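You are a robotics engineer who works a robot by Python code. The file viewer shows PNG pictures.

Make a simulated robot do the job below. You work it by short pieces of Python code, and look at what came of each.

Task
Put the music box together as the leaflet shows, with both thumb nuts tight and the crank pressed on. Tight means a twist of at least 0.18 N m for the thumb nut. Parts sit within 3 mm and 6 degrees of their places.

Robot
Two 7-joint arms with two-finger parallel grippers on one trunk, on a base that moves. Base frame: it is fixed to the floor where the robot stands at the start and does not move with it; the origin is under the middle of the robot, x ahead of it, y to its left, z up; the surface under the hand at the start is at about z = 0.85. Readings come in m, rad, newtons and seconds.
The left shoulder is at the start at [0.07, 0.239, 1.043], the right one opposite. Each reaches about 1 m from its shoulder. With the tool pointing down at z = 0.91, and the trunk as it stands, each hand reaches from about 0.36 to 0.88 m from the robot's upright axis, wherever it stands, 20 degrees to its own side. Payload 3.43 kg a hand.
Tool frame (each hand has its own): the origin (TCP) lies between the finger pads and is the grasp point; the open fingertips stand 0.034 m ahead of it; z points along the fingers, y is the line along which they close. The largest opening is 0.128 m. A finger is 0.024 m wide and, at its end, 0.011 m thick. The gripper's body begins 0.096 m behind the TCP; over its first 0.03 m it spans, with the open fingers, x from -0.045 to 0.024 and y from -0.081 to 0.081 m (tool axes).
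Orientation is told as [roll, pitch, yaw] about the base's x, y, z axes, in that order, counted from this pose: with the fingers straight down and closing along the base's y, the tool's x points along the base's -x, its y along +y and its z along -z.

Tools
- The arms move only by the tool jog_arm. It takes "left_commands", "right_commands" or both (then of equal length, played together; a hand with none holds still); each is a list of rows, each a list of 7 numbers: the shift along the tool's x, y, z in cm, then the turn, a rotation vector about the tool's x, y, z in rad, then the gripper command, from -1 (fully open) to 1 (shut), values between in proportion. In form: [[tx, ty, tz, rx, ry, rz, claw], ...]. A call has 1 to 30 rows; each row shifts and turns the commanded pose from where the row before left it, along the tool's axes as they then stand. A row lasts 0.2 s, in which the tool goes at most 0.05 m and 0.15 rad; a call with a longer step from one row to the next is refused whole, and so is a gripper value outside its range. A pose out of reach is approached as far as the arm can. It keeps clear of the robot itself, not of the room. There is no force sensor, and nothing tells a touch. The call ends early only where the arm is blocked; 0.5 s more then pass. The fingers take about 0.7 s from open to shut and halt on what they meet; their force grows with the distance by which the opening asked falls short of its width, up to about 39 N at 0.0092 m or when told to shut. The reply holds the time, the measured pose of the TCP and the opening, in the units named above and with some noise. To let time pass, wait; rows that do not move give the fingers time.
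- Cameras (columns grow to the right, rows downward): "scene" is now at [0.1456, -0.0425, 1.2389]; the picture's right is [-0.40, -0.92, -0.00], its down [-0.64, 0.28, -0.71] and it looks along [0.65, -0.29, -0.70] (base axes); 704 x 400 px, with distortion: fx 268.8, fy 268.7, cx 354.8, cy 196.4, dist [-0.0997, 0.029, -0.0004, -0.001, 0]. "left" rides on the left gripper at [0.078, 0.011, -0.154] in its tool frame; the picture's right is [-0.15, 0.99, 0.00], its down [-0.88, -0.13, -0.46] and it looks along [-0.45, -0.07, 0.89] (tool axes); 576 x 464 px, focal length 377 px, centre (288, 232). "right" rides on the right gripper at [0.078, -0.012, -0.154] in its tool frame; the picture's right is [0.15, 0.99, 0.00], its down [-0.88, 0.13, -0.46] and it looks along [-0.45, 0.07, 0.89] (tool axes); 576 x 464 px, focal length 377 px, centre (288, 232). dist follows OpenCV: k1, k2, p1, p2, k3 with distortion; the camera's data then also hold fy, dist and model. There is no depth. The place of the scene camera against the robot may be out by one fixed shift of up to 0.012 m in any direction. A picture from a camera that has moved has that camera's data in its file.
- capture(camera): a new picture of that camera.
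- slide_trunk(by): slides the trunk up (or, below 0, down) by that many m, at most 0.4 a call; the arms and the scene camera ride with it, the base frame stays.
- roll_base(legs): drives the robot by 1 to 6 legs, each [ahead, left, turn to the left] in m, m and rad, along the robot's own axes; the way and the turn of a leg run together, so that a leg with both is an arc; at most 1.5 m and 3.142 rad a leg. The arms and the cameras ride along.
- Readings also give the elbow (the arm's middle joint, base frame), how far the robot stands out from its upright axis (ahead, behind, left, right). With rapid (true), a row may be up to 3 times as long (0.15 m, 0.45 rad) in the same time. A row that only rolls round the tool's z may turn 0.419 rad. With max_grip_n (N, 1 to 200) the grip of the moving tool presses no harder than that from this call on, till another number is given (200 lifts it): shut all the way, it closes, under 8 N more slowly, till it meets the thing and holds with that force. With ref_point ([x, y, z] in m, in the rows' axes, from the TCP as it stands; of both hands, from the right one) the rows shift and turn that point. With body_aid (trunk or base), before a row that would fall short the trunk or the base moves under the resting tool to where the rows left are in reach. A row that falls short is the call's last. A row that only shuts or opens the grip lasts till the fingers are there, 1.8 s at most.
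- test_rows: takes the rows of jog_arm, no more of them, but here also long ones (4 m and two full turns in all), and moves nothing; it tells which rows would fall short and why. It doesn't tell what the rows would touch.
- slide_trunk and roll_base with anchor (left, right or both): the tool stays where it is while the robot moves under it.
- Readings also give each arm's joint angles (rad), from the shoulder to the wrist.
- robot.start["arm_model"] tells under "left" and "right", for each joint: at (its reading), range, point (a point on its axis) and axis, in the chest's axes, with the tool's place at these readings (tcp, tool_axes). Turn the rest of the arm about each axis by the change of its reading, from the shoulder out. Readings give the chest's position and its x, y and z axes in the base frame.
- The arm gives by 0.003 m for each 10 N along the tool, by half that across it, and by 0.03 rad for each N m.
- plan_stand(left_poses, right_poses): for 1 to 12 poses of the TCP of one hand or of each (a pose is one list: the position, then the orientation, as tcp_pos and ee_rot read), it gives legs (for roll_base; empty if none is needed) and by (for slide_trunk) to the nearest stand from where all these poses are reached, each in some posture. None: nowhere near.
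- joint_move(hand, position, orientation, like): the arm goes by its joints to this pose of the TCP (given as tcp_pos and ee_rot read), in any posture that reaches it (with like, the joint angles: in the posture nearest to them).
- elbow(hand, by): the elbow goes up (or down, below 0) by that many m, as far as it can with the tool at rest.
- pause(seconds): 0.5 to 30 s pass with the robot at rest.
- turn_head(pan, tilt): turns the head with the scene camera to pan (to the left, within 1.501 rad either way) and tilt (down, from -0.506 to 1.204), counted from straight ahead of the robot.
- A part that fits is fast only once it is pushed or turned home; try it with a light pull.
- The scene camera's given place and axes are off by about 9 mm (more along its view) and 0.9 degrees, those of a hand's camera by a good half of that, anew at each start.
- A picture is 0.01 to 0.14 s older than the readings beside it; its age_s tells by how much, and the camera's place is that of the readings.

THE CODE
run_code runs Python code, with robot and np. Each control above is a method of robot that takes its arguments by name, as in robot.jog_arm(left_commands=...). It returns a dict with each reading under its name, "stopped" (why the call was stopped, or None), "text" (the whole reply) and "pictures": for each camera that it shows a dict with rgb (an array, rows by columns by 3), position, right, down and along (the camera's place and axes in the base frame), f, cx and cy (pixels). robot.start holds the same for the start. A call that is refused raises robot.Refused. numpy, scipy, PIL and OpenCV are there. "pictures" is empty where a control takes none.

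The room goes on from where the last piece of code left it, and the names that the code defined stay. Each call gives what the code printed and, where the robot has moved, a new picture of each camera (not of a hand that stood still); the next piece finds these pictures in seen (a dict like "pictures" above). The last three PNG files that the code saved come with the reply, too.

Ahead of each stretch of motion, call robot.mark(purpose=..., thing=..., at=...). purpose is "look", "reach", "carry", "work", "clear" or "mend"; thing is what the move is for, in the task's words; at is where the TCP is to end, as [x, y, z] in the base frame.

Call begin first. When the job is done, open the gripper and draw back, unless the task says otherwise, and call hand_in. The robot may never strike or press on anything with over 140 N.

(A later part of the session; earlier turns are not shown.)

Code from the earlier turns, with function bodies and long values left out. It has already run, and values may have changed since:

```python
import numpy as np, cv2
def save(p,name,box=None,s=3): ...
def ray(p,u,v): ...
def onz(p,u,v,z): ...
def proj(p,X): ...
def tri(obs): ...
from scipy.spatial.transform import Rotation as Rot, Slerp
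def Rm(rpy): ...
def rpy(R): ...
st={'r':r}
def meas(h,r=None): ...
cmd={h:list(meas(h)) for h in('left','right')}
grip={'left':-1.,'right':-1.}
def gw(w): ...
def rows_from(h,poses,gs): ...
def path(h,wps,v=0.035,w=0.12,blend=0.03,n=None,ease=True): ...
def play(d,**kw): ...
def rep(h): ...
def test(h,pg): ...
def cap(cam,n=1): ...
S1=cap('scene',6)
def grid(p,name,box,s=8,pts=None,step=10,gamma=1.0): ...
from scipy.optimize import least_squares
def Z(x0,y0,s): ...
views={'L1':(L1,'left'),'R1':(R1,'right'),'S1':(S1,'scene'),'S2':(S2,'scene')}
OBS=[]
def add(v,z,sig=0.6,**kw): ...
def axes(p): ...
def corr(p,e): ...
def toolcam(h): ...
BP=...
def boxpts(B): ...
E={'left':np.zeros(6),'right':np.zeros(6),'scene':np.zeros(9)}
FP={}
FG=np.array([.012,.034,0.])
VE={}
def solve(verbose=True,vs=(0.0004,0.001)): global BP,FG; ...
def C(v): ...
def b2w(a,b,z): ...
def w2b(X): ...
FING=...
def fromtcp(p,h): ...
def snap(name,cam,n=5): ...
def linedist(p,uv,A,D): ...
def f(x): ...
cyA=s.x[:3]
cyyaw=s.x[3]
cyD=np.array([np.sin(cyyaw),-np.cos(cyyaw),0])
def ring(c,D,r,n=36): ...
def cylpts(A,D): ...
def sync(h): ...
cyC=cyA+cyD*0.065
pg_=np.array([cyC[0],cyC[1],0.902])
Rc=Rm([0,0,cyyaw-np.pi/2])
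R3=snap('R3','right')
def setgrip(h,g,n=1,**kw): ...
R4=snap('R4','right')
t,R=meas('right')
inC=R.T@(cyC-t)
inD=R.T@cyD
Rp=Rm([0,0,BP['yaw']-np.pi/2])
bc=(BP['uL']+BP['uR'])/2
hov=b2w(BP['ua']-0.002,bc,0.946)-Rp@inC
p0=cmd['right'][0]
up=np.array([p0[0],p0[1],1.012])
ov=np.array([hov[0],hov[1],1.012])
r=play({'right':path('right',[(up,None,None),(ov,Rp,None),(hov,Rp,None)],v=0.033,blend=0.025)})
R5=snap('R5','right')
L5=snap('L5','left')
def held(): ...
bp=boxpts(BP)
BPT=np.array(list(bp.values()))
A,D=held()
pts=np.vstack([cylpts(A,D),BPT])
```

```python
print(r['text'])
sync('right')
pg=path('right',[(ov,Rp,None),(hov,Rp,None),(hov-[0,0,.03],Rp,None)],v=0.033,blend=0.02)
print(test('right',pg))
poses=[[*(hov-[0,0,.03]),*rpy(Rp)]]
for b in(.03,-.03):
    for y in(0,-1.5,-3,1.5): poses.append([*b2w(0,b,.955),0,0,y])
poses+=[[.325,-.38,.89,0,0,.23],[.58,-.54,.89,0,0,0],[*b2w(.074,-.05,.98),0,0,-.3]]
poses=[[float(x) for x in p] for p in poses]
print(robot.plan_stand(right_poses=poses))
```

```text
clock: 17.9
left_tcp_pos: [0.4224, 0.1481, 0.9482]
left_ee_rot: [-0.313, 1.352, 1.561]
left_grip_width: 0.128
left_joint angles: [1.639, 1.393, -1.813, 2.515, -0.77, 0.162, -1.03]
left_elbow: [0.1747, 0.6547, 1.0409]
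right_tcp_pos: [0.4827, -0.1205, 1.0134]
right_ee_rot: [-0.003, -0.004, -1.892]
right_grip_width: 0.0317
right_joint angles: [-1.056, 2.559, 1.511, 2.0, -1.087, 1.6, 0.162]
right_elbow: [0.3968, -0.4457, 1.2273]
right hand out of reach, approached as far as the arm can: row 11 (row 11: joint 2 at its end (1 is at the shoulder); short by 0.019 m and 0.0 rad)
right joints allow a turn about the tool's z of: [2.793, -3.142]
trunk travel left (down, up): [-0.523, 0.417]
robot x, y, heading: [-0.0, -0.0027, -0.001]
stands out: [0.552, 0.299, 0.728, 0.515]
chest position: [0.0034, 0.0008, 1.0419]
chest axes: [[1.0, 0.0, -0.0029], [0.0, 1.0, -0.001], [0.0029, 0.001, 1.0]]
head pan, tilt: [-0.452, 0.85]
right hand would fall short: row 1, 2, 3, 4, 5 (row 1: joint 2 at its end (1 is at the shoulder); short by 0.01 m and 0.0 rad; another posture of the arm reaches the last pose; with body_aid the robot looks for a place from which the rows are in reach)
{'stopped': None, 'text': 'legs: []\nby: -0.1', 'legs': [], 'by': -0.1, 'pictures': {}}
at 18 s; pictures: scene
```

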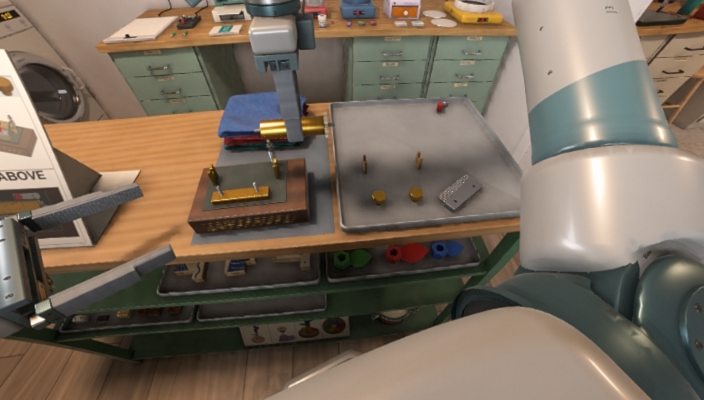

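```python
AM=robot.start['arm_model']
def fk(h,q,chest=None,full=False):
    m=AM[h];Rr=np.eye(3);tt=np.zeros(3);pts=[]
    for i in range(7):
        a=np.array(m['axis'][i]);a/=np.linalg.norm(a);p=np.array(m['point'][i]);pts.append(Rr@p+tt)
        Ri=Rot.from_rotvec(a*(q[i]-m['at'][i])).as_matrix();tt=Rr@(p-Ri@p)+tt;Rr=Rr@Ri
    P=Rr@np.array(m['tcp'])+tt;R=Rr@np.array(m['tool_axes']).T
    c=np.array(st['r']['chest position']) if chest is None else chest;A=np.array(st['r']['chest axes']).T
    return (A@P+c,A@R,[A@p+c for p in pts]) if full else (A@P+c,A@R)
qn=np.array(st['r']['right_joint angles']);print(fk('right',qn)[0],rpy(fk('right',qn)[1]))
rng=np.array(AM['right']['range'])
def ik(h,p,R,q0,fix=None,chest=None):
    def f(q):
        P,Q=fk(h,q,chest);e=[*(P-p),*(0.3*Rot.from_matrix(Q@R.T).as_rotvec())]
        return np.r_[e,(q[fix[0]]-fix[1])*.1 if fix else 0,(q-q0)*1e-4]
    s=least_squares(f,q0);return s.x,np.linalg.norm(s.fun[:7])
def manifold(h,p,R,q0,step=0.2,n=14,chest=None):
    q,_=ik(h,p,R,q0,chest=chest);out={0:q}
    for sg in(1,-1):
        qq=q.copy();prev=None
        for k in range(1,n):
            P,Q=fk(h,qq,chest);J=np.array([np.r_[(fk(h,qq+1e-5*e,chest)[0]-P),Rot.from_matrix(fk(h,qq+1e-5*e,chest)[1]@Q.T).as_rotvec()]/1e-5 for e in np.eye(7)]).T
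            nv=np.linalg.svd(J)[2][-1]
            if prev is None: nv*=sg*np.sign(nv[0])
            else: nv*=np.sign(nv@prev)
            prev=nv;qq,_=ik(h,p,R,qq+step*nv,chest=chest);out[sg*k]=qq
    for k in sorted(out):
        q=out[k];mg=np.minimum(q-rng[:,0],rng[:,1]-q);print(k,q.round(2),'margin',mg[:6].min().round(2),'j',mg[:6].argmin()+1,'elbow',fk(h,q,chest,True)[2][3].round(2))
print('now');manifold('right',*meas('right'),qn,0.45,12)
print('box');manifold('right',hov,Rp,qn,0.45,12)
```

```text
[ 0.4795 -0.1184  1.0146] [ 0.0016 -0.0043 -1.8924]
now
-11 [-1.97  3.41  3.05  1.99  0.3   3.1   2.47] margin -1.09 j 6 elbow [ 0.46 -0.12  0.91]
-10 [-1.97  3.39  3.04  1.99 -0.02  3.1   2.15] margin -1.09 j 6 elbow [ 0.46 -0.13  0.91]
-9 [-1.97  3.38  3.03  1.99 -0.33  3.1   1.83] margin -1.09 j 6 elbow [ 0.46 -0.13  0.91]
-8 [-1.97  3.37  3.02  1.99 -0.65  3.09  1.5 ] margin -1.08 j 6 elbow [ 0.47 -0.14  0.91]
-7 [-1.96  3.35  3.    1.99 -0.96  3.07  1.18] margin -1.06 j 6 elbow [ 0.47 -0.14  0.91]
-6 [-1.95  3.29  2.95  1.99 -1.24  3.01  0.87] margin -1.0 j 6 elbow [ 0.47 -0.17  0.91]
-5 [-1.92  3.16  2.82  1.99 -1.37  2.84  0.66] margin -0.83 j 6 elbow [ 0.48 -0.22  0.93]
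-4 [-1.82  2.95  2.61  1.99 -1.37  2.56  0.52] margin -0.67 j 1 elbow [ 0.49 -0.3   0.96]
-3 [-1.68  2.77  2.36  1.99 -1.32  2.29  0.43] margin -0.53 j 1 elbow [ 0.48 -0.37  1.02]
-2 [-1.5   2.64  2.09  1.99 -1.25  2.04  0.34] margin -0.35 j 1 elbow [ 0.46 -0.42  1.09]
-1 [-1.29  2.57  1.8   1.99 -1.18  1.81  0.25] margin -0.13 j 1 elbow [ 0.43 -0.44  1.16]
0 [-1.06  2.56  1.51  1.99 -1.09  1.6   0.15] margin 0.01 j 2 elbow [ 0.4  -0.45  1.22]
1 [-0.84  2.59  1.22  1.99 -0.98  1.4   0.03] margin -0.03 j 2 elbow [ 0.36 -0.43  1.29]
2 [-0.65  2.68  0.95  1.99 -0.83  1.21 -0.12] margin -0.12 j 2 elbow [ 0.32 -0.4   1.35]
3 [-0.49  2.81  0.72  1.99 -0.65  1.05 -0.31] margin -0.25 j 2 elbow [ 0.29 -0.35  1.39]
4 [-0.38  2.96  0.52  1.99 -0.42  0.94 -0.55] margin -0.4 j 2 elbow [ 0.25 -0.29  1.43]
5 [-0.31  3.12  0.35  1.99 -0.16  0.87 -0.81] margin -0.56 j 2 elbow [ 0.23 -0.23  1.44]
6 [-0.26  3.29  0.2   1.99  0.11  0.87 -1.09] margin -0.72 j 2 elbow [ 0.21 -0.17  1.44]
7 [-0.24  3.46  0.05  1.99  0.38  0.92 -1.36] margin -0.89 j 2 elbow [ 0.2  -0.1   1.43]
8 [-0.25  3.65 -0.13  1.99  0.62  1.03 -1.6 ] margin -1.08 j 2 elbow [ 0.19 -0.03  1.4 ]
9 [-0.3   3.84 -0.34  1.99  0.82  1.19 -1.81] margin -1.27 j 2 elbow [0.2  0.03 1.35]
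10 [-0.43  4.01 -0.6   1.99  0.96  1.38 -1.97] margin -1.44 j 2 elbow [0.21 0.08 1.3 ]
11 [-0.61  4.13 -0.9   1.99  1.06  1.55 -2.07] margin -1.57 j 2 elbow [0.23 0.11 1.24]
box
-11 [-2.1   3.66  3.02  1.87 -3.85  2.93 -1.44] margin -1.09 j 2 elbow [ 0.41 -0.02  0.88]
-10 [-2.09  3.61  2.97  1.87 -3.52  2.96 -1.15] margin -1.04 j 2 elbow [ 0.42 -0.04  0.88]
-9 [-2.08  3.56  2.93  1.87 -3.2   2.97 -0.84] margin -1.0 j 2 elbow [ 0.42 -0.06  0.88]
-8 [-2.07  3.52  2.89  1.87 -2.87  2.97 -0.54] margin -0.96 j 6 elbow [ 0.43 -0.07  0.88]
-7 [-2.06  3.48  2.85  1.87 -2.54  2.94 -0.24] margin -0.93 j 6 elbow [ 0.44 -0.09  0.88]
-6 [-2.03  3.41  2.78  1.87 -2.22  2.88  0.04] margin -0.88 j 1 elbow [ 0.45 -0.11  0.89]
-5 [-1.98  3.3   2.67  1.87 -1.93  2.75  0.27] margin -0.83 j 1 elbow [ 0.47 -0.16  0.9 ]
-4 [-1.89  3.14  2.5   1.87 -1.7   2.53  0.38] margin -0.74 j 1 elbow [ 0.49 -0.22  0.93]
-3 [-1.74  2.98  2.27  1.87 -1.54  2.26  0.4 ] margin -0.59 j 1 elbow [ 0.49 -0.28  0.99]
-2 [-1.56  2.87  2.02  1.87 -1.41  1.99  0.37] margin -0.4 j 1 elbow [ 0.49 -0.32  1.06]
-1 [-1.35  2.8   1.75  1.87 -1.29  1.74  0.31] margin -0.24 j 2 elbow [ 0.47 -0.35  1.14]
0 [-1.14  2.79  1.48  1.87 -1.16  1.51  0.23] margin -0.23 j 2 elbow [ 0.45 -0.35  1.21]
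1 [-0.93  2.84  1.21  1.87 -1.01  1.29  0.11] margin -0.27 j 2 elbow [ 0.41 -0.33  1.28]
2 [-0.75  2.93  0.97  1.87 -0.82  1.1  -0.05] margin -0.36 j 2 elbow [ 0.37 -0.3   1.34]
3 [-0.61  3.05  0.77  1.87 -0.59  0.95 -0.25] margin -0.48 j 2 elbow [ 0.33 -0.25  1.38]
4 [-0.5   3.18  0.59  1.87 -0.32  0.85 -0.49] margin -0.62 j 2 elbow [ 0.3 -0.2  1.4]
5 [-0.42  3.32  0.44  1.87 -0.04  0.82 -0.76] margin -0.75 j 2 elbow [ 0.27 -0.15  1.41]
6 [-0.36  3.47  0.3   1.87  0.25  0.84 -1.02] margin -0.9 j 2 elbow [ 0.24 -0.09  1.41]
7 [-0.32  3.63  0.15  1.87  0.52  0.92 -1.28] margin -1.07 j 2 elbow [ 0.22 -0.03  1.39]
8 [-0.31  3.82 -0.03  1.87  0.77  1.06 -1.5 ] margin -1.25 j 2 elbow [0.2  0.03 1.35]
9 [-0.35  4.01 -0.25  1.87  0.97  1.24 -1.67] margin -1.45 j 2 elbow [0.2  0.09 1.3 ]
10 [-0.46  4.18 -0.52  1.87  1.12  1.44 -1.78] margin -1.61 j 2 elbow [0.2  0.12 1.24]
11 [-0.66  4.29 -0.84  1.87  1.22  1.6  -1.85] margin -1.72 j 2 elbow [0.21 0.14 1.19]
at 18 s; pictures: none, as the robot has not moved
```

```python
grid(S1,'a.png',(0,100,300,400),3,step=50,gamma=.7)
for uv in[(0,308),(30,322),(0,345),(130,190),(0,260)]:
    print(uv,[onz(C('S1'),*uv,z).round(2) for z in(0,.45,.75,.9)])
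ch=np.array(st['r']['chest position'])
def best(h,p,R,chest,q0):
    def f(q):
        P,Q=fk(h,q,chest);mg=np.minimum(q-rng[:,0],rng[:,1]-q)[:6]
        return np.r_[(P-p)*100,30*Rot.from_matrix(Q@R.T).as_rotvec(),np.exp(-mg*8)*.1]
    q=least_squares(f,q0).x;mg=np.minimum(q-rng[:,0],rng[:,1]-q)[:6];return q,mg.min(),mg.argmin()+1
W={'cyl':hov-[0,0,.03],'nutL':b2w(0,.03,.955),'nutLhi':b2w(0,.03,1.0),'comb':np.array([.325,-.38,.893]),'nut':np.array([.376,-.225,.9]),'crank':np.array([.59,-.54,.893])}
qL=np.array(st['r']['left_joint angles'])
for dx,dy in[(-.05,.15),(-.05,.2),(-.1,.15),(-.1,.2),(-.05,.25)]:
    c=ch+[dx,dy,0];print(dx,dy,{k:(round(b[1],2),int(b[2])) for k,p in W.items() for b in[best('right',p,Rp,c,qn)]},end=' ')
    b=best('left',*meas('left'),c,qL);print('left',round(b[1],2),b[2],fk('left',b[0],c,True)[2][3].round(2))
```

```text
(0, 308) [array([-0.21,  2.05,  0.  ]), array([-0.09,  1.34,  0.45]), array([-0.01,  0.86,  0.75]), array([0.03, 0.62, 0.9 ])]
(30, 322) [array([-0.16,  1.81,  0.  ]), array([-0.06,  1.18,  0.45]), array([0.01, 0.76, 0.75]), array([0.04, 0.55, 0.9 ])]
(0, 345) [array([-0.26,  1.77,  0.  ]), array([-0.12,  1.15,  0.45]), array([-0.03,  0.74,  0.75]), array([0.02, 0.54, 0.9 ])]
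(130, 190) [array([0.71, 2.72, 0.  ]), array([0.5 , 1.76, 0.45]), array([0.36, 1.13, 0.75]), array([0.3 , 0.81, 0.9 ])]
(0, 260) [array([-0.13,  2.55,  0.  ]), array([-0.04,  1.66,  0.45]), array([0.02, 1.06, 0.75]), array([0.05, 0.76, 0.9 ])]
-0.05 0.15 {'cyl': (np.float64(0.05), 2), 'nutL': (np.float64(-0.01), 2), 'nutLhi': (np.float64(-0.01), 2), 'comb': (np.float64(0.17), 6), 'nut': (np.float64(0.25), 4), 'crank': (np.float64(0.15), 1)} left 0.08 4 [0.32 0.69 1.09]
-0.05 0.2 {'cyl': (np.float64(0.13), 2), 'nutL': (np.float64(0.09), 2), 'nutLhi': (np.float64(0.09), 2), 'comb': (np.float64(0.13), 6), 'nut': (np.float64(0.31), 4), 'crank': (np.float64(-0.07), 1)} left 0.1 4 [0.37 0.69 1.09]
-0.1 0.15 {'cyl': (np.float64(-0.01), 2), 'nutL': (np.float64(-0.05), 2), 'nutLhi': (np.float64(-0.05), 2), 'comb': (np.float64(0.27), 6), 'nut': (np.float64(0.4), 4), 'crank': (np.float64(-0.15), 1)} left 0.23 4 [0.28 0.69 1.07]
-0.1 0.2 {'cyl': (np.float64(0.07), 2), 'nutL': (np.float64(0.04), 2), 'nutLhi': (np.float64(0.04), 2), 'comb': (np.float64(0.23), 6), 'nut': (np.float64(0.46), 4), 'crank': (np.float64(-0.17), 1)} left 0.25 4 [0.31 0.7  1.06]
-0.05 0.25 {'cyl': (np.float64(0.21), 2), 'nutL': (np.float64(0.17), 2), 'nutLhi': (np.float64(0.18), 2), 'comb': (np.float64(0.11), 6), 'nut': (np.float64(0.32), 6), 'crank': (np.float64(-0.16), 1)} left 0.14 4 [0.4  0.69 1.08]
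at 18 s; pictures: a.png
```

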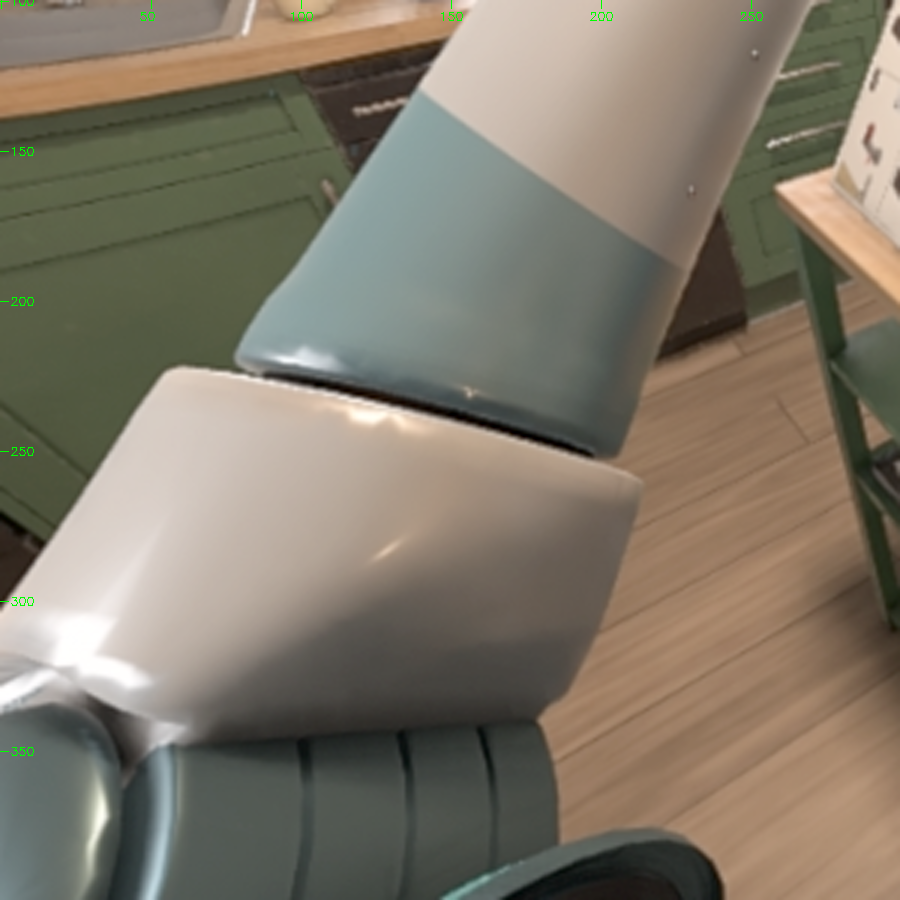

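```python
def rowm(c,q0): return {k:(float(round(b[1],2)),int(b[2])) for k,p in W.items() for b in[best('right',p,Rp,c,q0)]}
q2=np.array([2.2,0.3,-1.7,1.9,-1.1,1.5,0.2])
for dz in(0,-.1):
    print('other branch',dz,rowm(ch+[0,0,dz],q2))
print('other, back',rowm(ch+[-.05,0,0],q2))
for dx,dy,dz in[(0,.2,0),(0,.2,-.1),(-.03,.2,-.1),(-.03,.2,-.05),(0,.17,0),(0,.17,-.1),(-.03,.23,-.1),(-.03,.23,-.15)]:
    c=ch+[dx,dy,dz];b=best('left',*meas('left'),c,qL);print(dx,dy,dz,rowm(c,qn),'left',round(b[1],2),b[2])
print(best('right',hov,Rp,ch,q2), fk('right',best('right',hov,Rp,ch,q2)[0],ch,True)[2][3])
```

```text
other branch 0 {'cyl': (0.62, 4), 'nutL': (0.61, 4), 'nutLhi': (0.63, 2), 'comb': (-0.02, 4), 'nut': (0.03, 4), 'crank': (0.45, 6)}
other branch -0.1 {'cyl': (0.61, 6), 'nutL': (0.61, 6), 'nutLhi': (0.55, 6), 'comb': (0.11, 4), 'nut': (0.15, 4), 'crank': (0.34, 6)}
other, back {'cyl': (0.65, 6), 'nutL': (0.61, 2), 'nutLhi': (0.61, 2), 'comb': (0.11, 4), 'nut': (0.17, 4), 'crank': (0.47, 6)}
0 0.2 0 {'cyl': (0.18, 2), 'nutL': (0.12, 2), 'nutLhi': (0.13, 2), 'comb': (0.07, 6), 'nut': (0.18, 4), 'crank': (0.24, 1)} left -0.05 4
0 0.2 -0.1 {'cyl': (0.18, 2), 'nutL': (0.12, 2), 'nutLhi': (0.1, 2), 'comb': (-0.12, 6), 'nut': (0.3, 4), 'crank': (0.28, 1)} left -0.04 4
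-0.03 0.2 -0.1 {'cyl': (0.15, 2), 'nutL': (0.09, 2), 'nutLhi': (0.07, 2), 'comb': (-0.09, 6), 'nut': (0.37, 4), 'crank': (0.02, 1)} left 0.04 4
-0.03 0.2 -0.05 {'cyl': (0.16, 2), 'nutL': (0.1, 2), 'nutLhi': (0.1, 2), 'comb': (0.01, 6), 'nut': (0.31, 4), 'crank': (0.11, 1)} left 0.03 4
0 0.17 0 {'cyl': (0.12, 2), 'nutL': (0.06, 2), 'nutLhi': (0.06, 2), 'comb': (0.08, 6), 'nut': (0.14, 4), 'crank': (0.31, 1)} left -0.06 4
0 0.17 -0.1 {'cyl': (0.12, 2), 'nutL': (0.05, 2), 'nutLhi': (0.04, 2), 'comb': (-0.1, 6), 'nut': (0.26, 4), 'crank': (0.35, 2)} left -0.06 4
-0.03 0.23 -0.1 {'cyl': (0.2, 2), 'nutL': (0.15, 2), 'nutLhi': (0.13, 2), 'comb': (-0.11, 6), 'nut': (0.42, 4), 'crank': (0.0, 1)} left 0.07 4
-0.03 0.23 -0.15 {'cyl': (0.17, 2), 'nutL': (0.13, 2), 'nutLhi': (0.09, 2), 'comb': (0.43, 2), 'nut': (0.45, 2), 'crank': (0.09, 1)} left 0.1 4
(array([ 2.1636,  0.3173, -1.8681,  1.8667, -1.0478,  1.3382,  0.143 ]), np.float64(0.6465524447070319), np.int64(4)) [ 0.4205 -0.3398  1.2684]
at 18 s; pictures: none, as the robot has not moved
```

```python
def inbase(p,R,dx,dy,th):
    Rz=Rot.from_euler('z',-th).as_matrix();return Rz@(np.array(p)-[dx,dy,0]),Rz@R
out=[]
for th in(-0.1,0,0.1,0.2):
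  for dx in(0,-.04,-.08):
    for dy in(.1,.15,.2,.25):
      m={k:best('right',*inbase(p,Rp,dx,dy,th),ch,qn)[1] for k,p in W.items() if k in('nutL','comb','crank')}
      m['left']=best('left',*inbase(*meas('left'),dx,dy,th),ch,qL)[1]
      out.append((min(m['nutL'],m['comb'],m['crank'],m['left']+.08),th,dx,dy,{k:float(round(v,2)) for k,v in m.items()}))
for o in sorted(out,key=lambda o:-o[0])[:10]: print(o)
```

```text
(np.float64(0.08006577850041197), 0.1, -0.08, 0.15, {'nutL': 0.08, 'comb': 0.1, 'crank': 0.16, 'left': 0.24})
(np.float64(0.06105283966944319), 0.1, -0.04, 0.15, {'nutL': 0.11, 'comb': 0.06, 'crank': 0.35, 'left': 0.12})
(np.float64(0.05839662252749167), 0.2, -0.08, 0.1, {'nutL': 0.1, 'comb': 0.06, 'crank': 0.44, 'left': 0.32})
(np.float64(0.03981084639866728), 0.1, -0.04, 0.2, {'nutL': 0.2, 'comb': 0.04, 'crank': 0.19, 'left': 0.14})
(np.float64(0.033424441828939264), 0, 0, 0.2, {'nutL': 0.12, 'comb': 0.07, 'crank': 0.24, 'left': -0.05})
(np.float64(0.030914897804511288), 0.2, -0.08, 0.15, {'nutL': 0.19, 'comb': 0.03, 'crank': 0.33, 'left': 0.32})
(np.float64(0.02616231733156904), 0.2, -0.04, 0.1, {'nutL': 0.11, 'comb': 0.03, 'crank': 0.6, 'left': 0.19})
(np.float64(0.025799249280682002), 0.1, 0, 0.15, {'nutL': 0.12, 'comb': 0.03, 'crank': 0.52, 'left': 0.0})
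(np.float64(0.022259331253943193), 0, -0.04, 0.2, {'nutL': 0.09, 'comb': 0.12, 'crank': 0.02, 'left': 0.07})
(np.float64(0.014891798611778917), 0.1, 0, 0.1, {'nutL': 0.01, 'comb': 0.13, 'crank': 0.57, 'left': -0.0})
at 18 s; pictures: none, as the robot has not moved
```

```python
add('R5',Z(200,40,4),bFR=(37,115),bBR=(173,129),uRF=(326,249),uRM=(388,246),shaft=(585,269))
for dz in(0,.04,.08):
    print(dz,{k:float(round(best('right',*inbase(p,Rp,-.07,.165,.1),ch+[0,0,dz],qn)[1],2)) for k,p in W.items()})
robot.mark(purpose="carry", thing="cylinder", at=meas('right')[0].tolist())
r=robot.roll_base(legs=[[-0.062,0.168,0.1]],anchor='both');st['r']=r
print(r['text']);rep('right');rep('left')
sync('right');sync('left')
pg=path('right',[(ov,Rp,None),(hov,Rp,None)],v=0.033,blend=0.02)
print(test('right',pg))
```

```text
0 {'cyl': 0.16, 'nutL': 0.12, 'nutLhi': 0.12, 'comb': 0.08, 'nut': 0.27, 'crank': 0.16}
0.04 {'cyl': 0.15, 'nutL': 0.11, 'nutLhi': 0.12, 'comb': 0.15, 'nut': 0.25, 'crank': 0.11}
0.08 {'cyl': 0.13, 'nutL': 0.09, 'nutLhi': 0.11, 'comb': 0.22, 'nut': 0.24, 'crank': 0.04}
clock: 22.4
left_tcp_pos: [0.4207, 0.1402, 0.9493]
left_ee_rot: [-0.306, 1.357, 1.569]
left_grip_width: 0.128
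left_joint angles: [1.868, 0.632, -2.082, 2.313, -0.661, -0.326, -0.941]
left_elbow: [0.3007, 0.6693, 1.1315]
right_tcp_pos: [0.4808, -0.1283, 1.013]
right_ee_rot: [-0.001, -0.003, -1.892]
right_grip_width: 0.0317
right_joint angles: [-1.045, 2.145, 1.45, 1.897, -1.199, 1.782, -0.229]
right_elbow: [0.2798, -0.3879, 1.1699]
trunk travel left (down, up): [-0.522, 0.418]
robot x, y, heading: [-0.0723, 0.1633, 0.096]
stands out: [0.592, 0.299, 0.551, 0.659]
chest position: [-0.0671, 0.1607, 1.0413]
chest axes: [[0.9954, 0.0959, -0.0038], [-0.0959, 0.9954, 0.0007], [0.0039, -0.0003, 1.0]]
head pan, tilt: [-0.452, 0.85]
right t 22.4 pos [ 0.4808 -0.1283  1.013 ] rpy [-0.001 -0.003 -1.892] w 0.0317 err mm [-1.9 -7.8 -0.4] rot err [ 0.0003 -0.0022  0.    ] q [-1.045, 2.145, 1.45, 1.897, -1.199, 1.782, -0.229]
left t 22.4 pos [0.4207 0.1402 0.9493] rpy [-0.306  1.357  1.569] w 0.128 err mm [-2.9 -7.8  0.8] rot err [-0.005   0.0009  0.0011] q [1.868, 0.632, -2.082, 2.313, -0.661, -0.326, -0.941]
every row is in reach
at 22 s; pictures: scene, right, left
```

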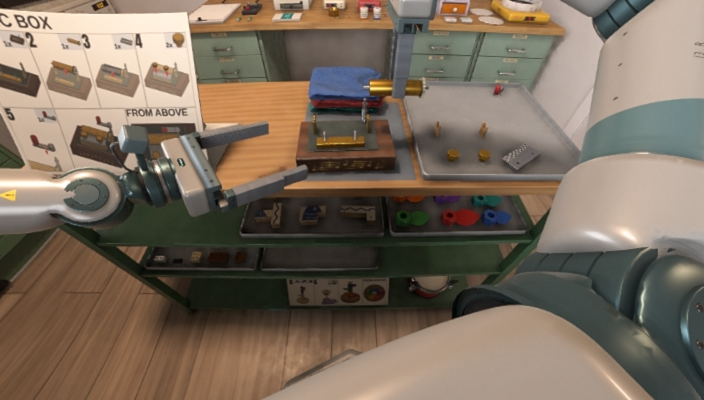

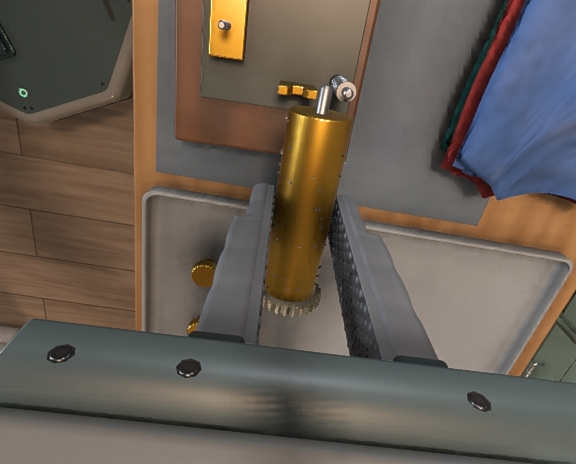

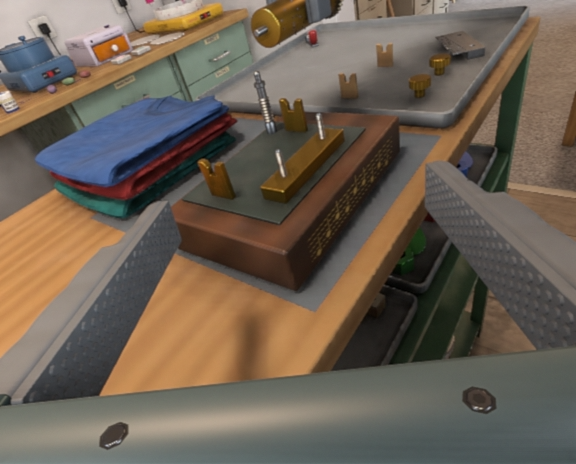

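```python
R6=snap('R6','right');L6=snap('L6','left');S3=snap('S3','scene',8)
A,D=held();pts=np.vstack([cylpts(A,D),BPT])
grid(R6,'a.png',(165,0,385,170),6,pts=proj(C('R6'),BPT),gamma=.7)
grid(L6,'b.png',(165,55,415,290),5,pts=proj(C('L6'),BPT),gamma=.7)
grid(S3,'c.png',(0,5,215,180),6,gamma=1,step=0)
```

```text
at 22 s; pictures: a.png, b.png, c.png
```

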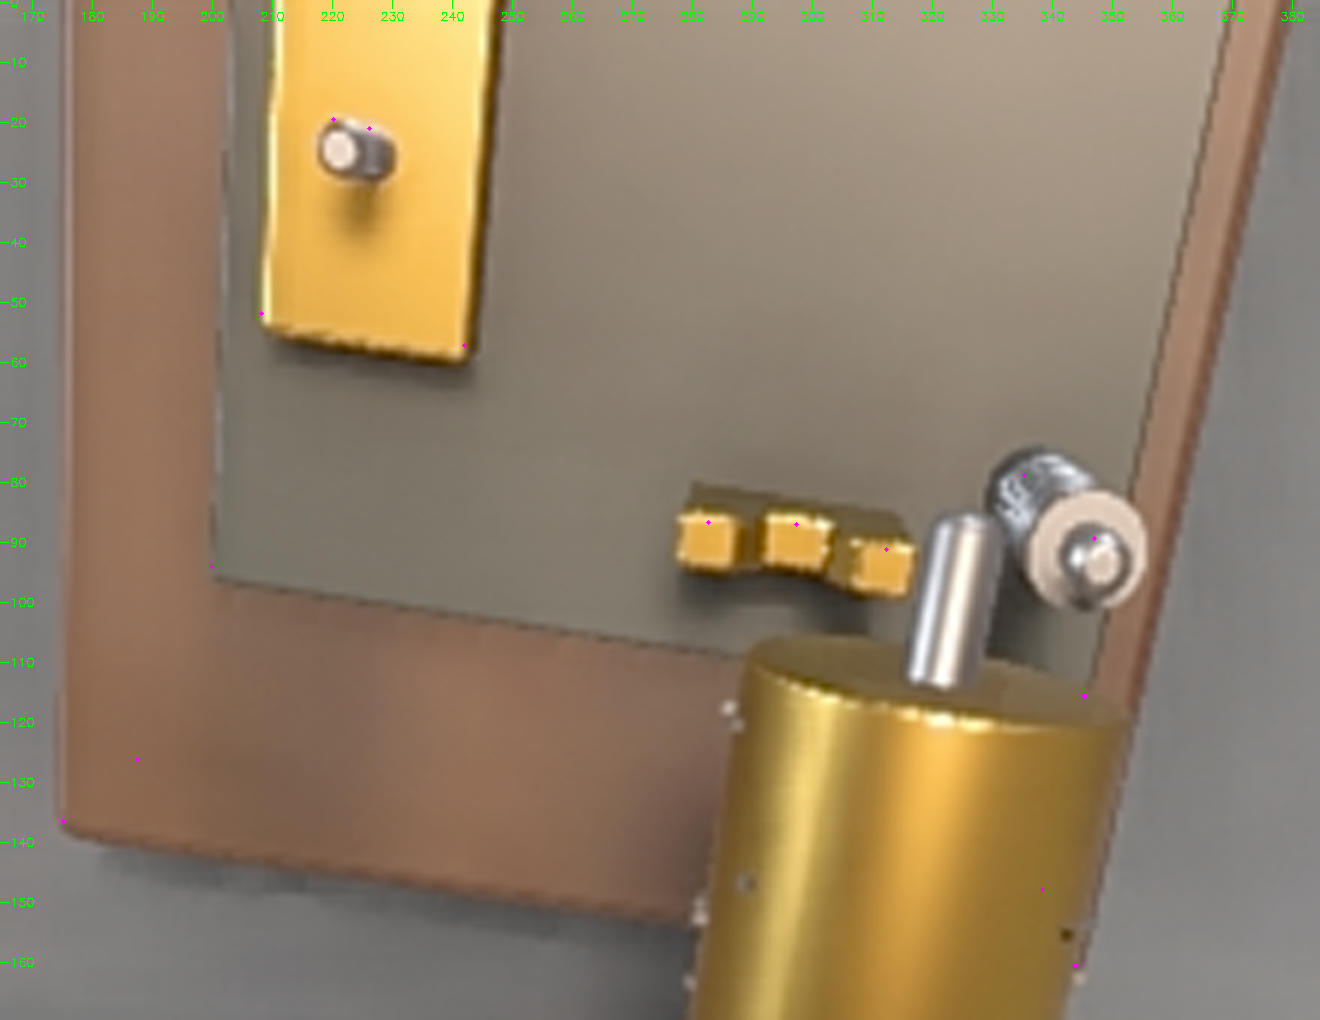

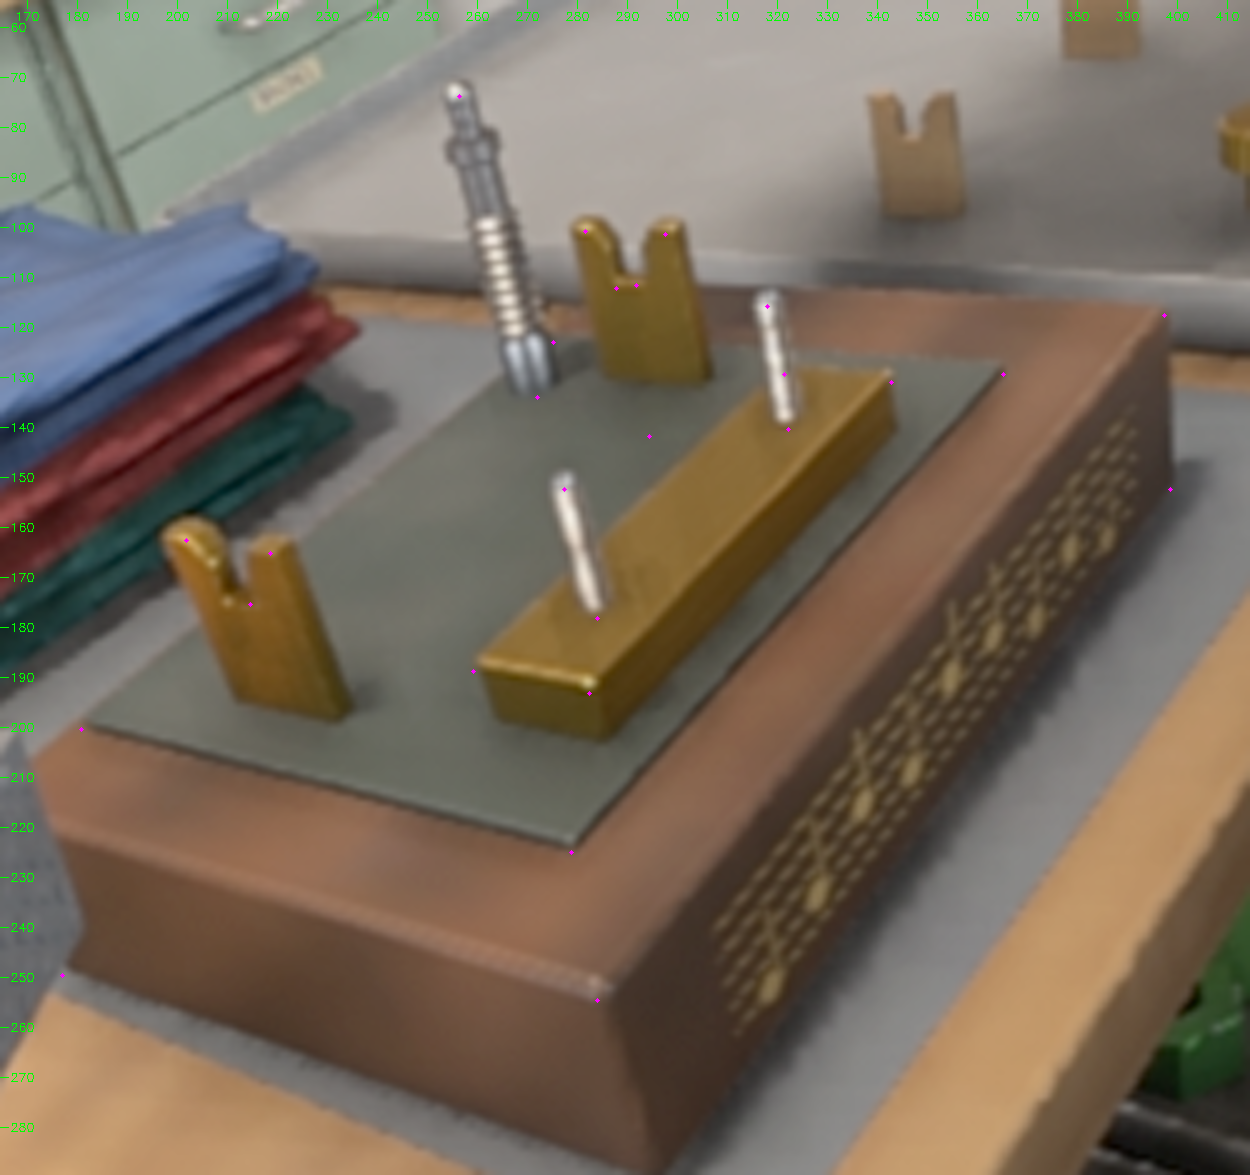

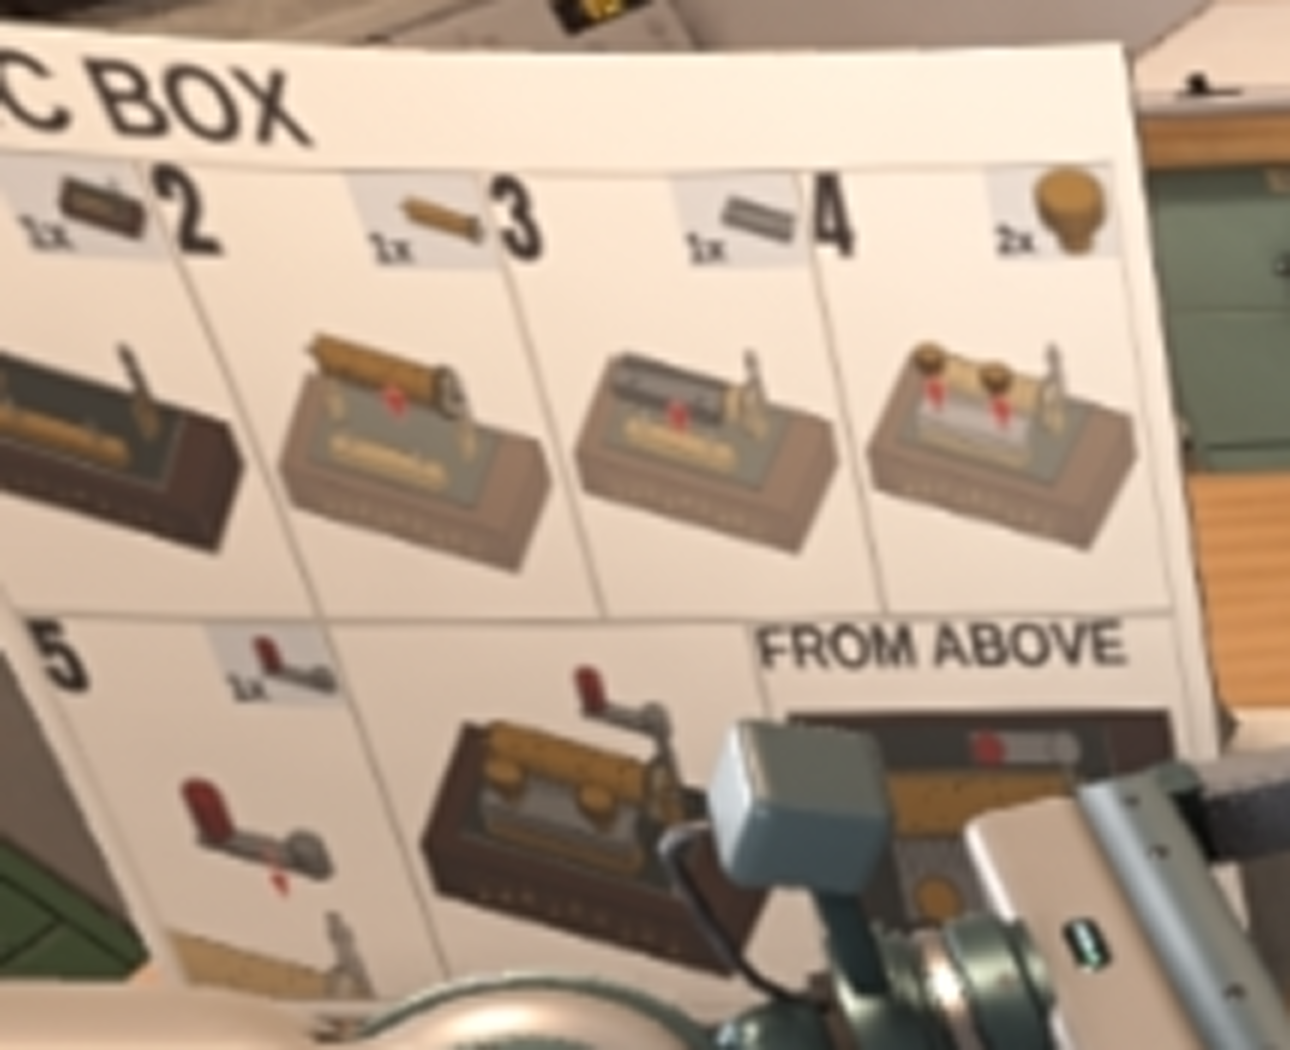

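```python
add('R6',Z(165,0,6),sig=0.5,sR=(339,149),uRF=(708,541),uRM=(796,541),uRB=(881,568),shaft=(1100,563),pFR=(216,578))
add('R6',Z(165,0,6),sig=0.8,bFR=(263,329),bBR=(472,360),tFR=(58,833))
add('L6',Z(165,55,5),pBL=(80,719),pFL=(575,840),pFR=(1002,366),bBL=(475,661),bFL=(594,683),bFR=(893,372),sL=(564,478),sR=(767,296),shaft=(458,87),uLB=(186,529),uLF=(272,542),uRB=(591,224),uRF=(668,225),uRM=(632,279))
add('L6',Z(165,55,5),sig=1.2,tFL=(603,987),tFR=(1164,308),sL0=(596,608),sR0=(786,418),shaft0=(531,388))
hov=b2w(BP['ua']-0.002,bc-0.0015,0.946)-Rp@inC;ov=np.array([hov[0],hov[1],1.012])
def go(h,wps,**kw):
    pg=path(h,wps,**kw);t=test(h,pg)
    if 'every row' not in t: print('NOT RUN',t);return None
    r=play({h:pg})
    if 'out of reach' in r['text']: print(r['text'])
    return r
robot.mark(purpose="carry", thing="cylinder", at=hov.tolist())
r=go('right',[(ov,Rp,None),(hov,Rp,None)],v=0.03,blend=0.018)
R7=snap('R7','right');L7=snap('L7','left')
A,D=held();print(w2b(A),w2b(A+D*.129));pts=np.vstack([cylpts(A,D),BPT])
grid(R7,'a.png',(150,30,400,330),4,pts=proj(corr(R7,E['right']),pts),gamma=.7,step=20)
grid(L7,'b.png',(165,50,365,230),6,pts=proj(corr(L7,E['left']),pts),gamma=.7)
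```

```text
right t 24.9 pos [ 0.5042 -0.0183  0.9687] rpy [-0.004  0.002 -1.884] w 0.0317 err mm [ 0.6  1.2 -2. ] rot err [ 0.0031  0.0032 -0.0016] q [-0.941, 2.407, 1.145, 1.876, -1.129, 1.459, -0.143]
[0.047  0.0613 0.9446] [ 0.0461 -0.0677  0.9435]
at 25 s; pictures: scene, right, a.png, b.png
```

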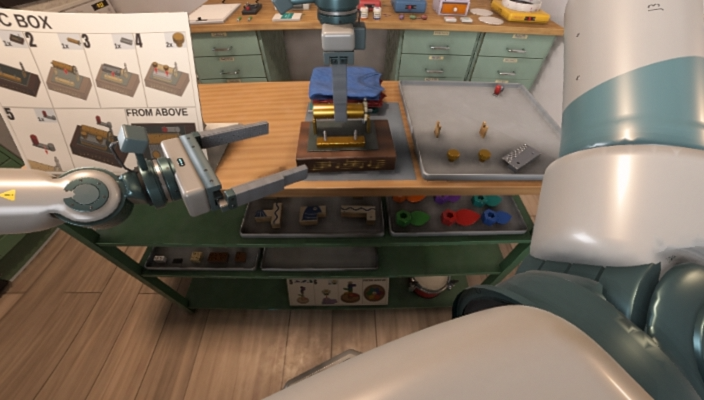

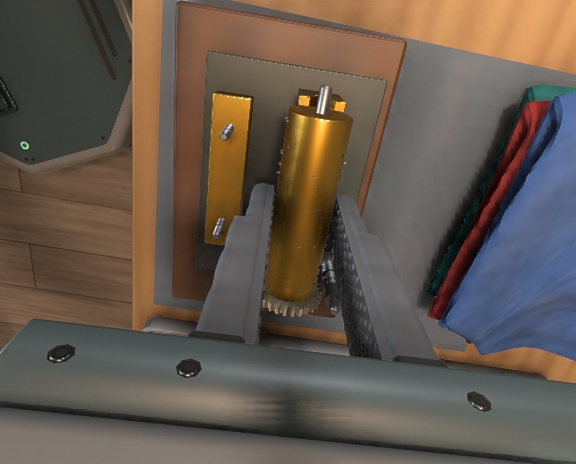

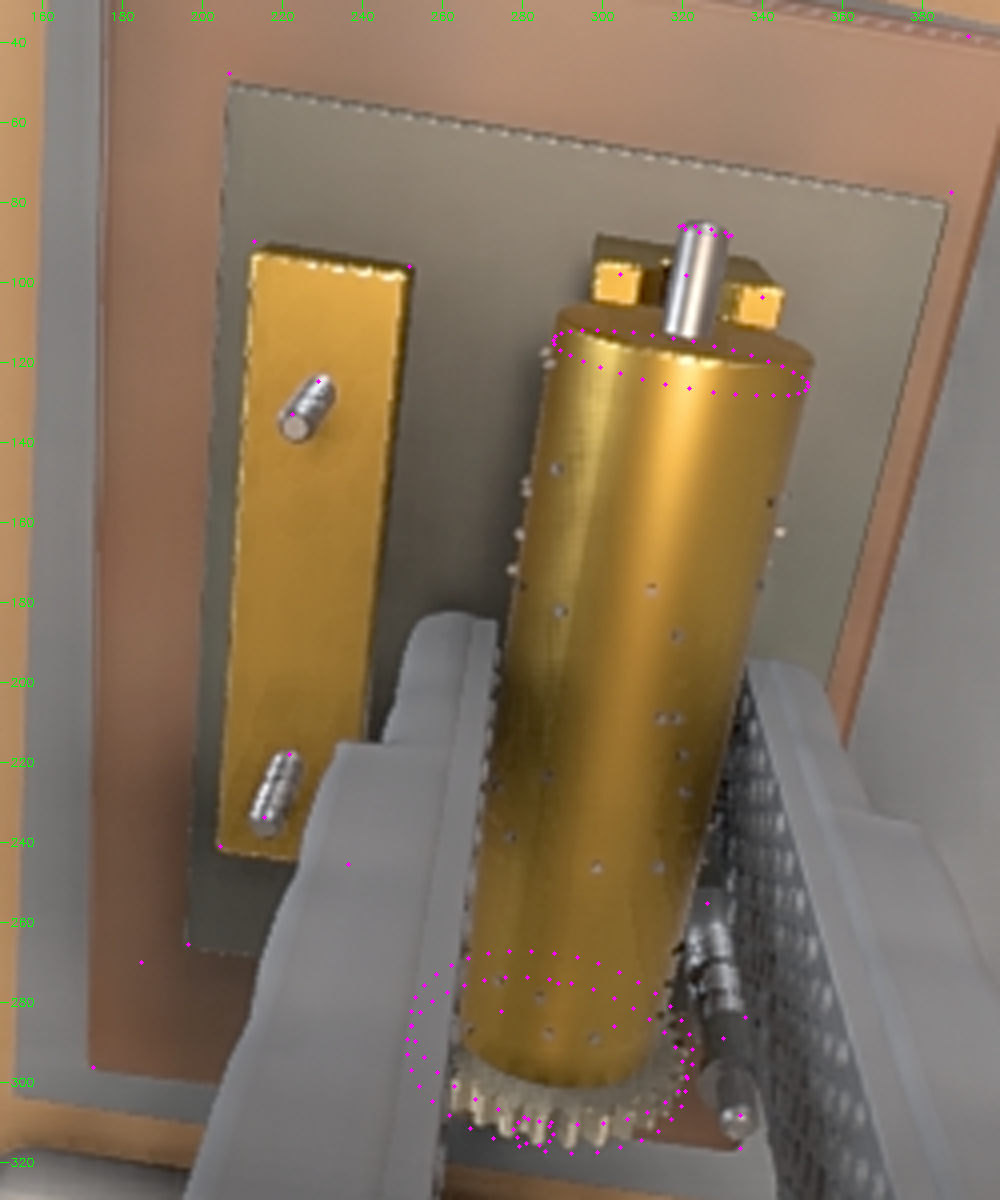

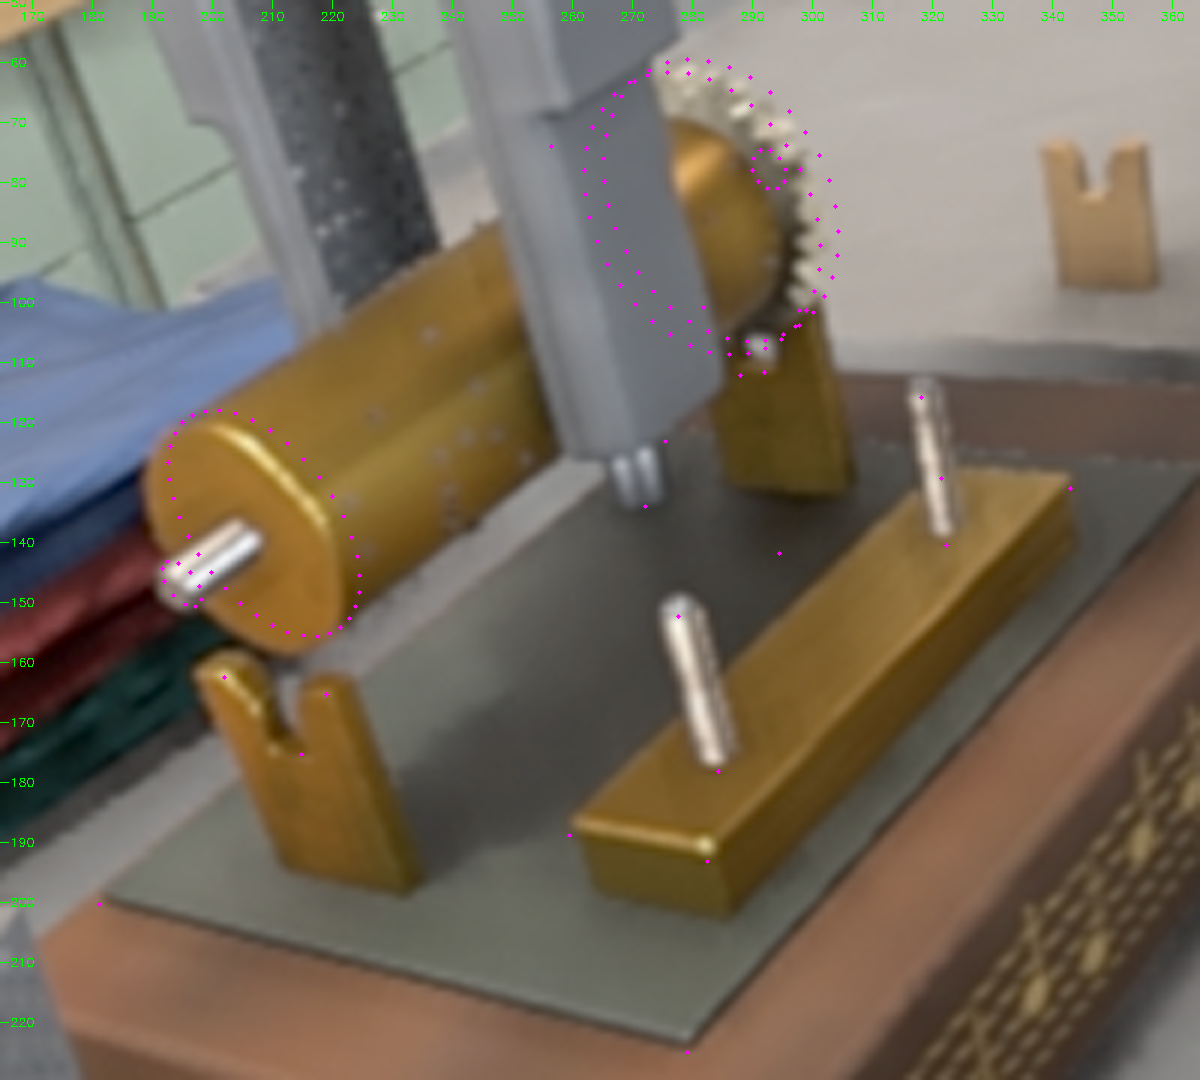

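```python
add('R7',Z(150,30,4),sig=0.5,pFL=(229,85),pBL=(947,206),sL=(294,427),uLF=(617,283),uLB=(759,306))
add('R7',Z(150,30,4),sig=0.8,bFL=(253,251),bBL=(410,270),bFR=(218,852),sR=(264,826),shaft=(738,1124),tFR=(88,1070),pFR=(186,948))
OLD={'L1','R1','S1','S2','R2','L2','R3','R4','R5','L5','S0'}
EP=np.zeros(4)
def epo(q,ep):
    Rz=Rot.from_euler('z',ep[3]).as_matrix();c=np.array([.46,0,0]);q=dict(q)
    q['position']=Rz@(q['position']-c)+c+ep[:3]
    for k in('right','down','along'): q[k]=Rz@q[k]
    return q
def C(v):
    p,c=views[v];ee=E[c].copy()
    if v in VE: ee[:6]+=VE[v]
    q=corr(p,ee);return epo(q,EP) if v in OLD else q
def solve(verbose=True,vs=(0.0003,0.0012)):
    global BP,FG,EP
    bk=list(BP);bp=boxpts(BP)
    names=sorted({k for v,k,_,_ in OBS if k not in bp and sum(o[1]==k for o in OBS)>1})
    for k in names:
        if k not in FP: FP[k]=tri([(C(v),*uv) for v,kk,uv,_ in OBS if kk==k])[0]
    vk=[v for v in views if any(o[0]==v for o in OBS)]
    x0=np.r_[[BP[k] for k in bk],E['left'],E['right'],E['scene'],FG,EP,np.ravel([FP[k] for k in names]),np.ravel([VE.get(v,np.zeros(6)) for v in vk])]
    n=len(bk)
    def unpack(x):
        m=n+28+3*len(names)
        return dict(zip(bk,x[:n])),{'left':x[n:n+6],'right':x[n+6:n+12],'scene':x[n+12:n+21]},x[n+21:n+24],x[n+24:n+28],dict(zip(names,x[n+28:m].reshape(-1,3))),dict(zip(vk,x[m:].reshape(-1,6)))
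    byv={v:[o for o in OBS if o[0]==v and (o[1] in bp or o[1] in names)] for v in vk}
    def res(x,show=False):
        B,e,fg,ep,fp,ve=unpack(x);pts={**boxpts(B),**fp};out=[]
        for v in vk:
            p,c=views[v];ee=e[c].copy();ee[:6]+=ve[v];q=corr(p,ee);os=byv[v]
            if v in OLD: q=epo(q,ep)
            if os:
                d=np.atleast_2d(proj(q,np.array([pts[o[1]] for o in os])))-np.array([o[2] for o in os])
                out.append((d/np.array([o[3] for o in os])[:,None]).ravel())
                if show: print(v,'rms',np.sqrt((d**2).mean()).round(2),[(o[1],dd.round(1).tolist()) for o,dd in zip(os,d) if np.abs(dd).max()>1.3],'ve',(ve[v]*1000).round(1))
            out.append(ve[v]/np.r_[[vs[0]]*3,[vs[1]]*3])
        tc={h:corr(toolcam(h),e[h]) for h in('left','right')}
        for h,sx,sy,w,uv in FING:
            d=proj(tc[h],[sx*fg[0],sy*(w/2+fg[2]),fg[1]])-uv;out.append(d/0.7)
        for h in('left','right'): out.append(e[h]/np.r_[[.004]*3,[.007]*3])
        out.append(e['scene']/np.r_[[.007]*3,[.012]*3,[.007]*3]);out.append((fg-[.012,.034,0])/[.002,.0007,.0005]);out.append(ep/[.003,.003,.0007,.004])
        out.append((x[:n]-x0[:n])/0.1)
        return np.concatenate(out)
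    s=least_squares(res,x0,loss='soft_l1',x_scale=0.001,max_nfev=25)
    BP,e,FG,EP,fp,ve=unpack(s.x);E.update(e);FP.update(fp);VE.update(ve)
    sd=np.sqrt(np.diag(np.linalg.pinv(s.jac.T@s.jac)))
    if verbose:
        res(s.x,True)
        print({k:round(float(v),4) for k,v in BP.items()});print({k:(v*1000).round(1) for k,v in E.items()},FG,'EP',EP,'sd',(sd[n:n+12]*1000).round(1))
        print({k:v for k,v in fp.items() if not k.startswith('_')})
solve()
grid(R7,'a.png',(275,75,365,135),14,gamma=.7,step=5)
```

```text
L1 rms 0.45 [('tFL', [-0.2, -1.6]), ('uLM', [-0.0, -1.3])] ve [-0.1  0.1  0.  -0.3 -0.8 -0.4]
R1 rms 0.33 [] ve [ 0.   0.   0.1 -0.1 -0.2  0.1]
S1 rms 0.33 [] ve [ 0.   0.   0.  -0.1 -0.2  0.3]
S2 rms 0.29 [] ve [ 0.  -0.  -0.  -0.   0.3 -0.3]
R2 rms 0.22 [] ve [ 0.   0.2  0.  -0.6  0.1  0. ]
L2 rms 0.41 [('uRM', [1.3, -0.1])] ve [-0.  -0.1 -0.1  0.2 -0.3  0.2]
R3 rms 0.18 [] ve [-0.1 -0.   0.   0.1 -0.4 -0.1]
R5 rms 0.56 [('bFR', [0.2, -1.5])] ve [ 0.  -0.2 -0.1  1.   0.   0.2]
R6 rms 0.38 [] ve [-0.1 -0.1 -0.   0.1 -0.3 -0.3]
L6 rms 0.39 [] ve [ 0.   0.1  0.1 -0.6  0.6  0.2]
R7 rms 0.35 [('bBL', [-0.2, 1.4])] ve [ 0.1  0.1 -0.  -0.3  0.6 -0.3]
{'x': 0.4603, 'y': -0.0025, 'yaw': -0.3122, 'zg': 0.8538, 'zt': 0.8908, 'zp': 0.8939, 'zb': 0.906, 'zs': 0.9281, 'zu': 0.9261, 'zm': 0.9156, 'zsh': 0.9537, 'tF': -0.0354, 'tB': 0.0917, 'tL': 0.0886, 'tR': -0.109, 'pF': -0.0174, 'pB': 0.0855, 'pL': 0.0672, 'pR': -0.0759, 'bF': -0.0106, 'bB': 0.0112, 'bL': 0.0476, 'bR': -0.0481, 's': 0.0299, 'ua': 0.0481, 'ud': 0.0091, 'uL': 0.0535, 'uR': -0.0598, 'sha': 0.0744, 'shb': -0.0534}
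{'left': array([-3.3, -1.8, 10.1, -7.5, -4.3,  2.8]), 'right': array([-6.5, -2.2, -5.1,  0.8, -4.8, -5.3]), 'scene': array([  6.4,   4. , -19.2, -16.1,  10.1,   2.5,  -8.6,  -3.9,   2.1])} [0.0115 0.033  0.0005] EP [-0.0003 -0.0012  0.0004 -0.0006] sd [0.4 0.6 1.  1.9 1.7 1.6 0.5 0.7 0.9 2.5 2.1 1.7]
{'axL': array([ 0.4665, -0.2364,  0.8795]), 'cBL': array([ 0.3332, -0.3282,  0.8663]), 'cBR': array([ 0.3547, -0.4206,  0.8664]), 'cFL': array([ 0.2931, -0.3369,  0.8668]), 'cFR': array([ 0.3148, -0.4304,  0.8666]), 'hL': array([ 0.3076, -0.352 ,  0.8672]), 'hR': array([ 0.3213, -0.4106,  0.8678]), 'knob': array([ 0.5743, -0.5263,  0.8822]), 'nutL': array([ 0.3753, -0.2263,  0.8763]), 'nutR': array([ 0.3514, -0.2919,  0.8763])}
at 25 s; pictures: a.png
```

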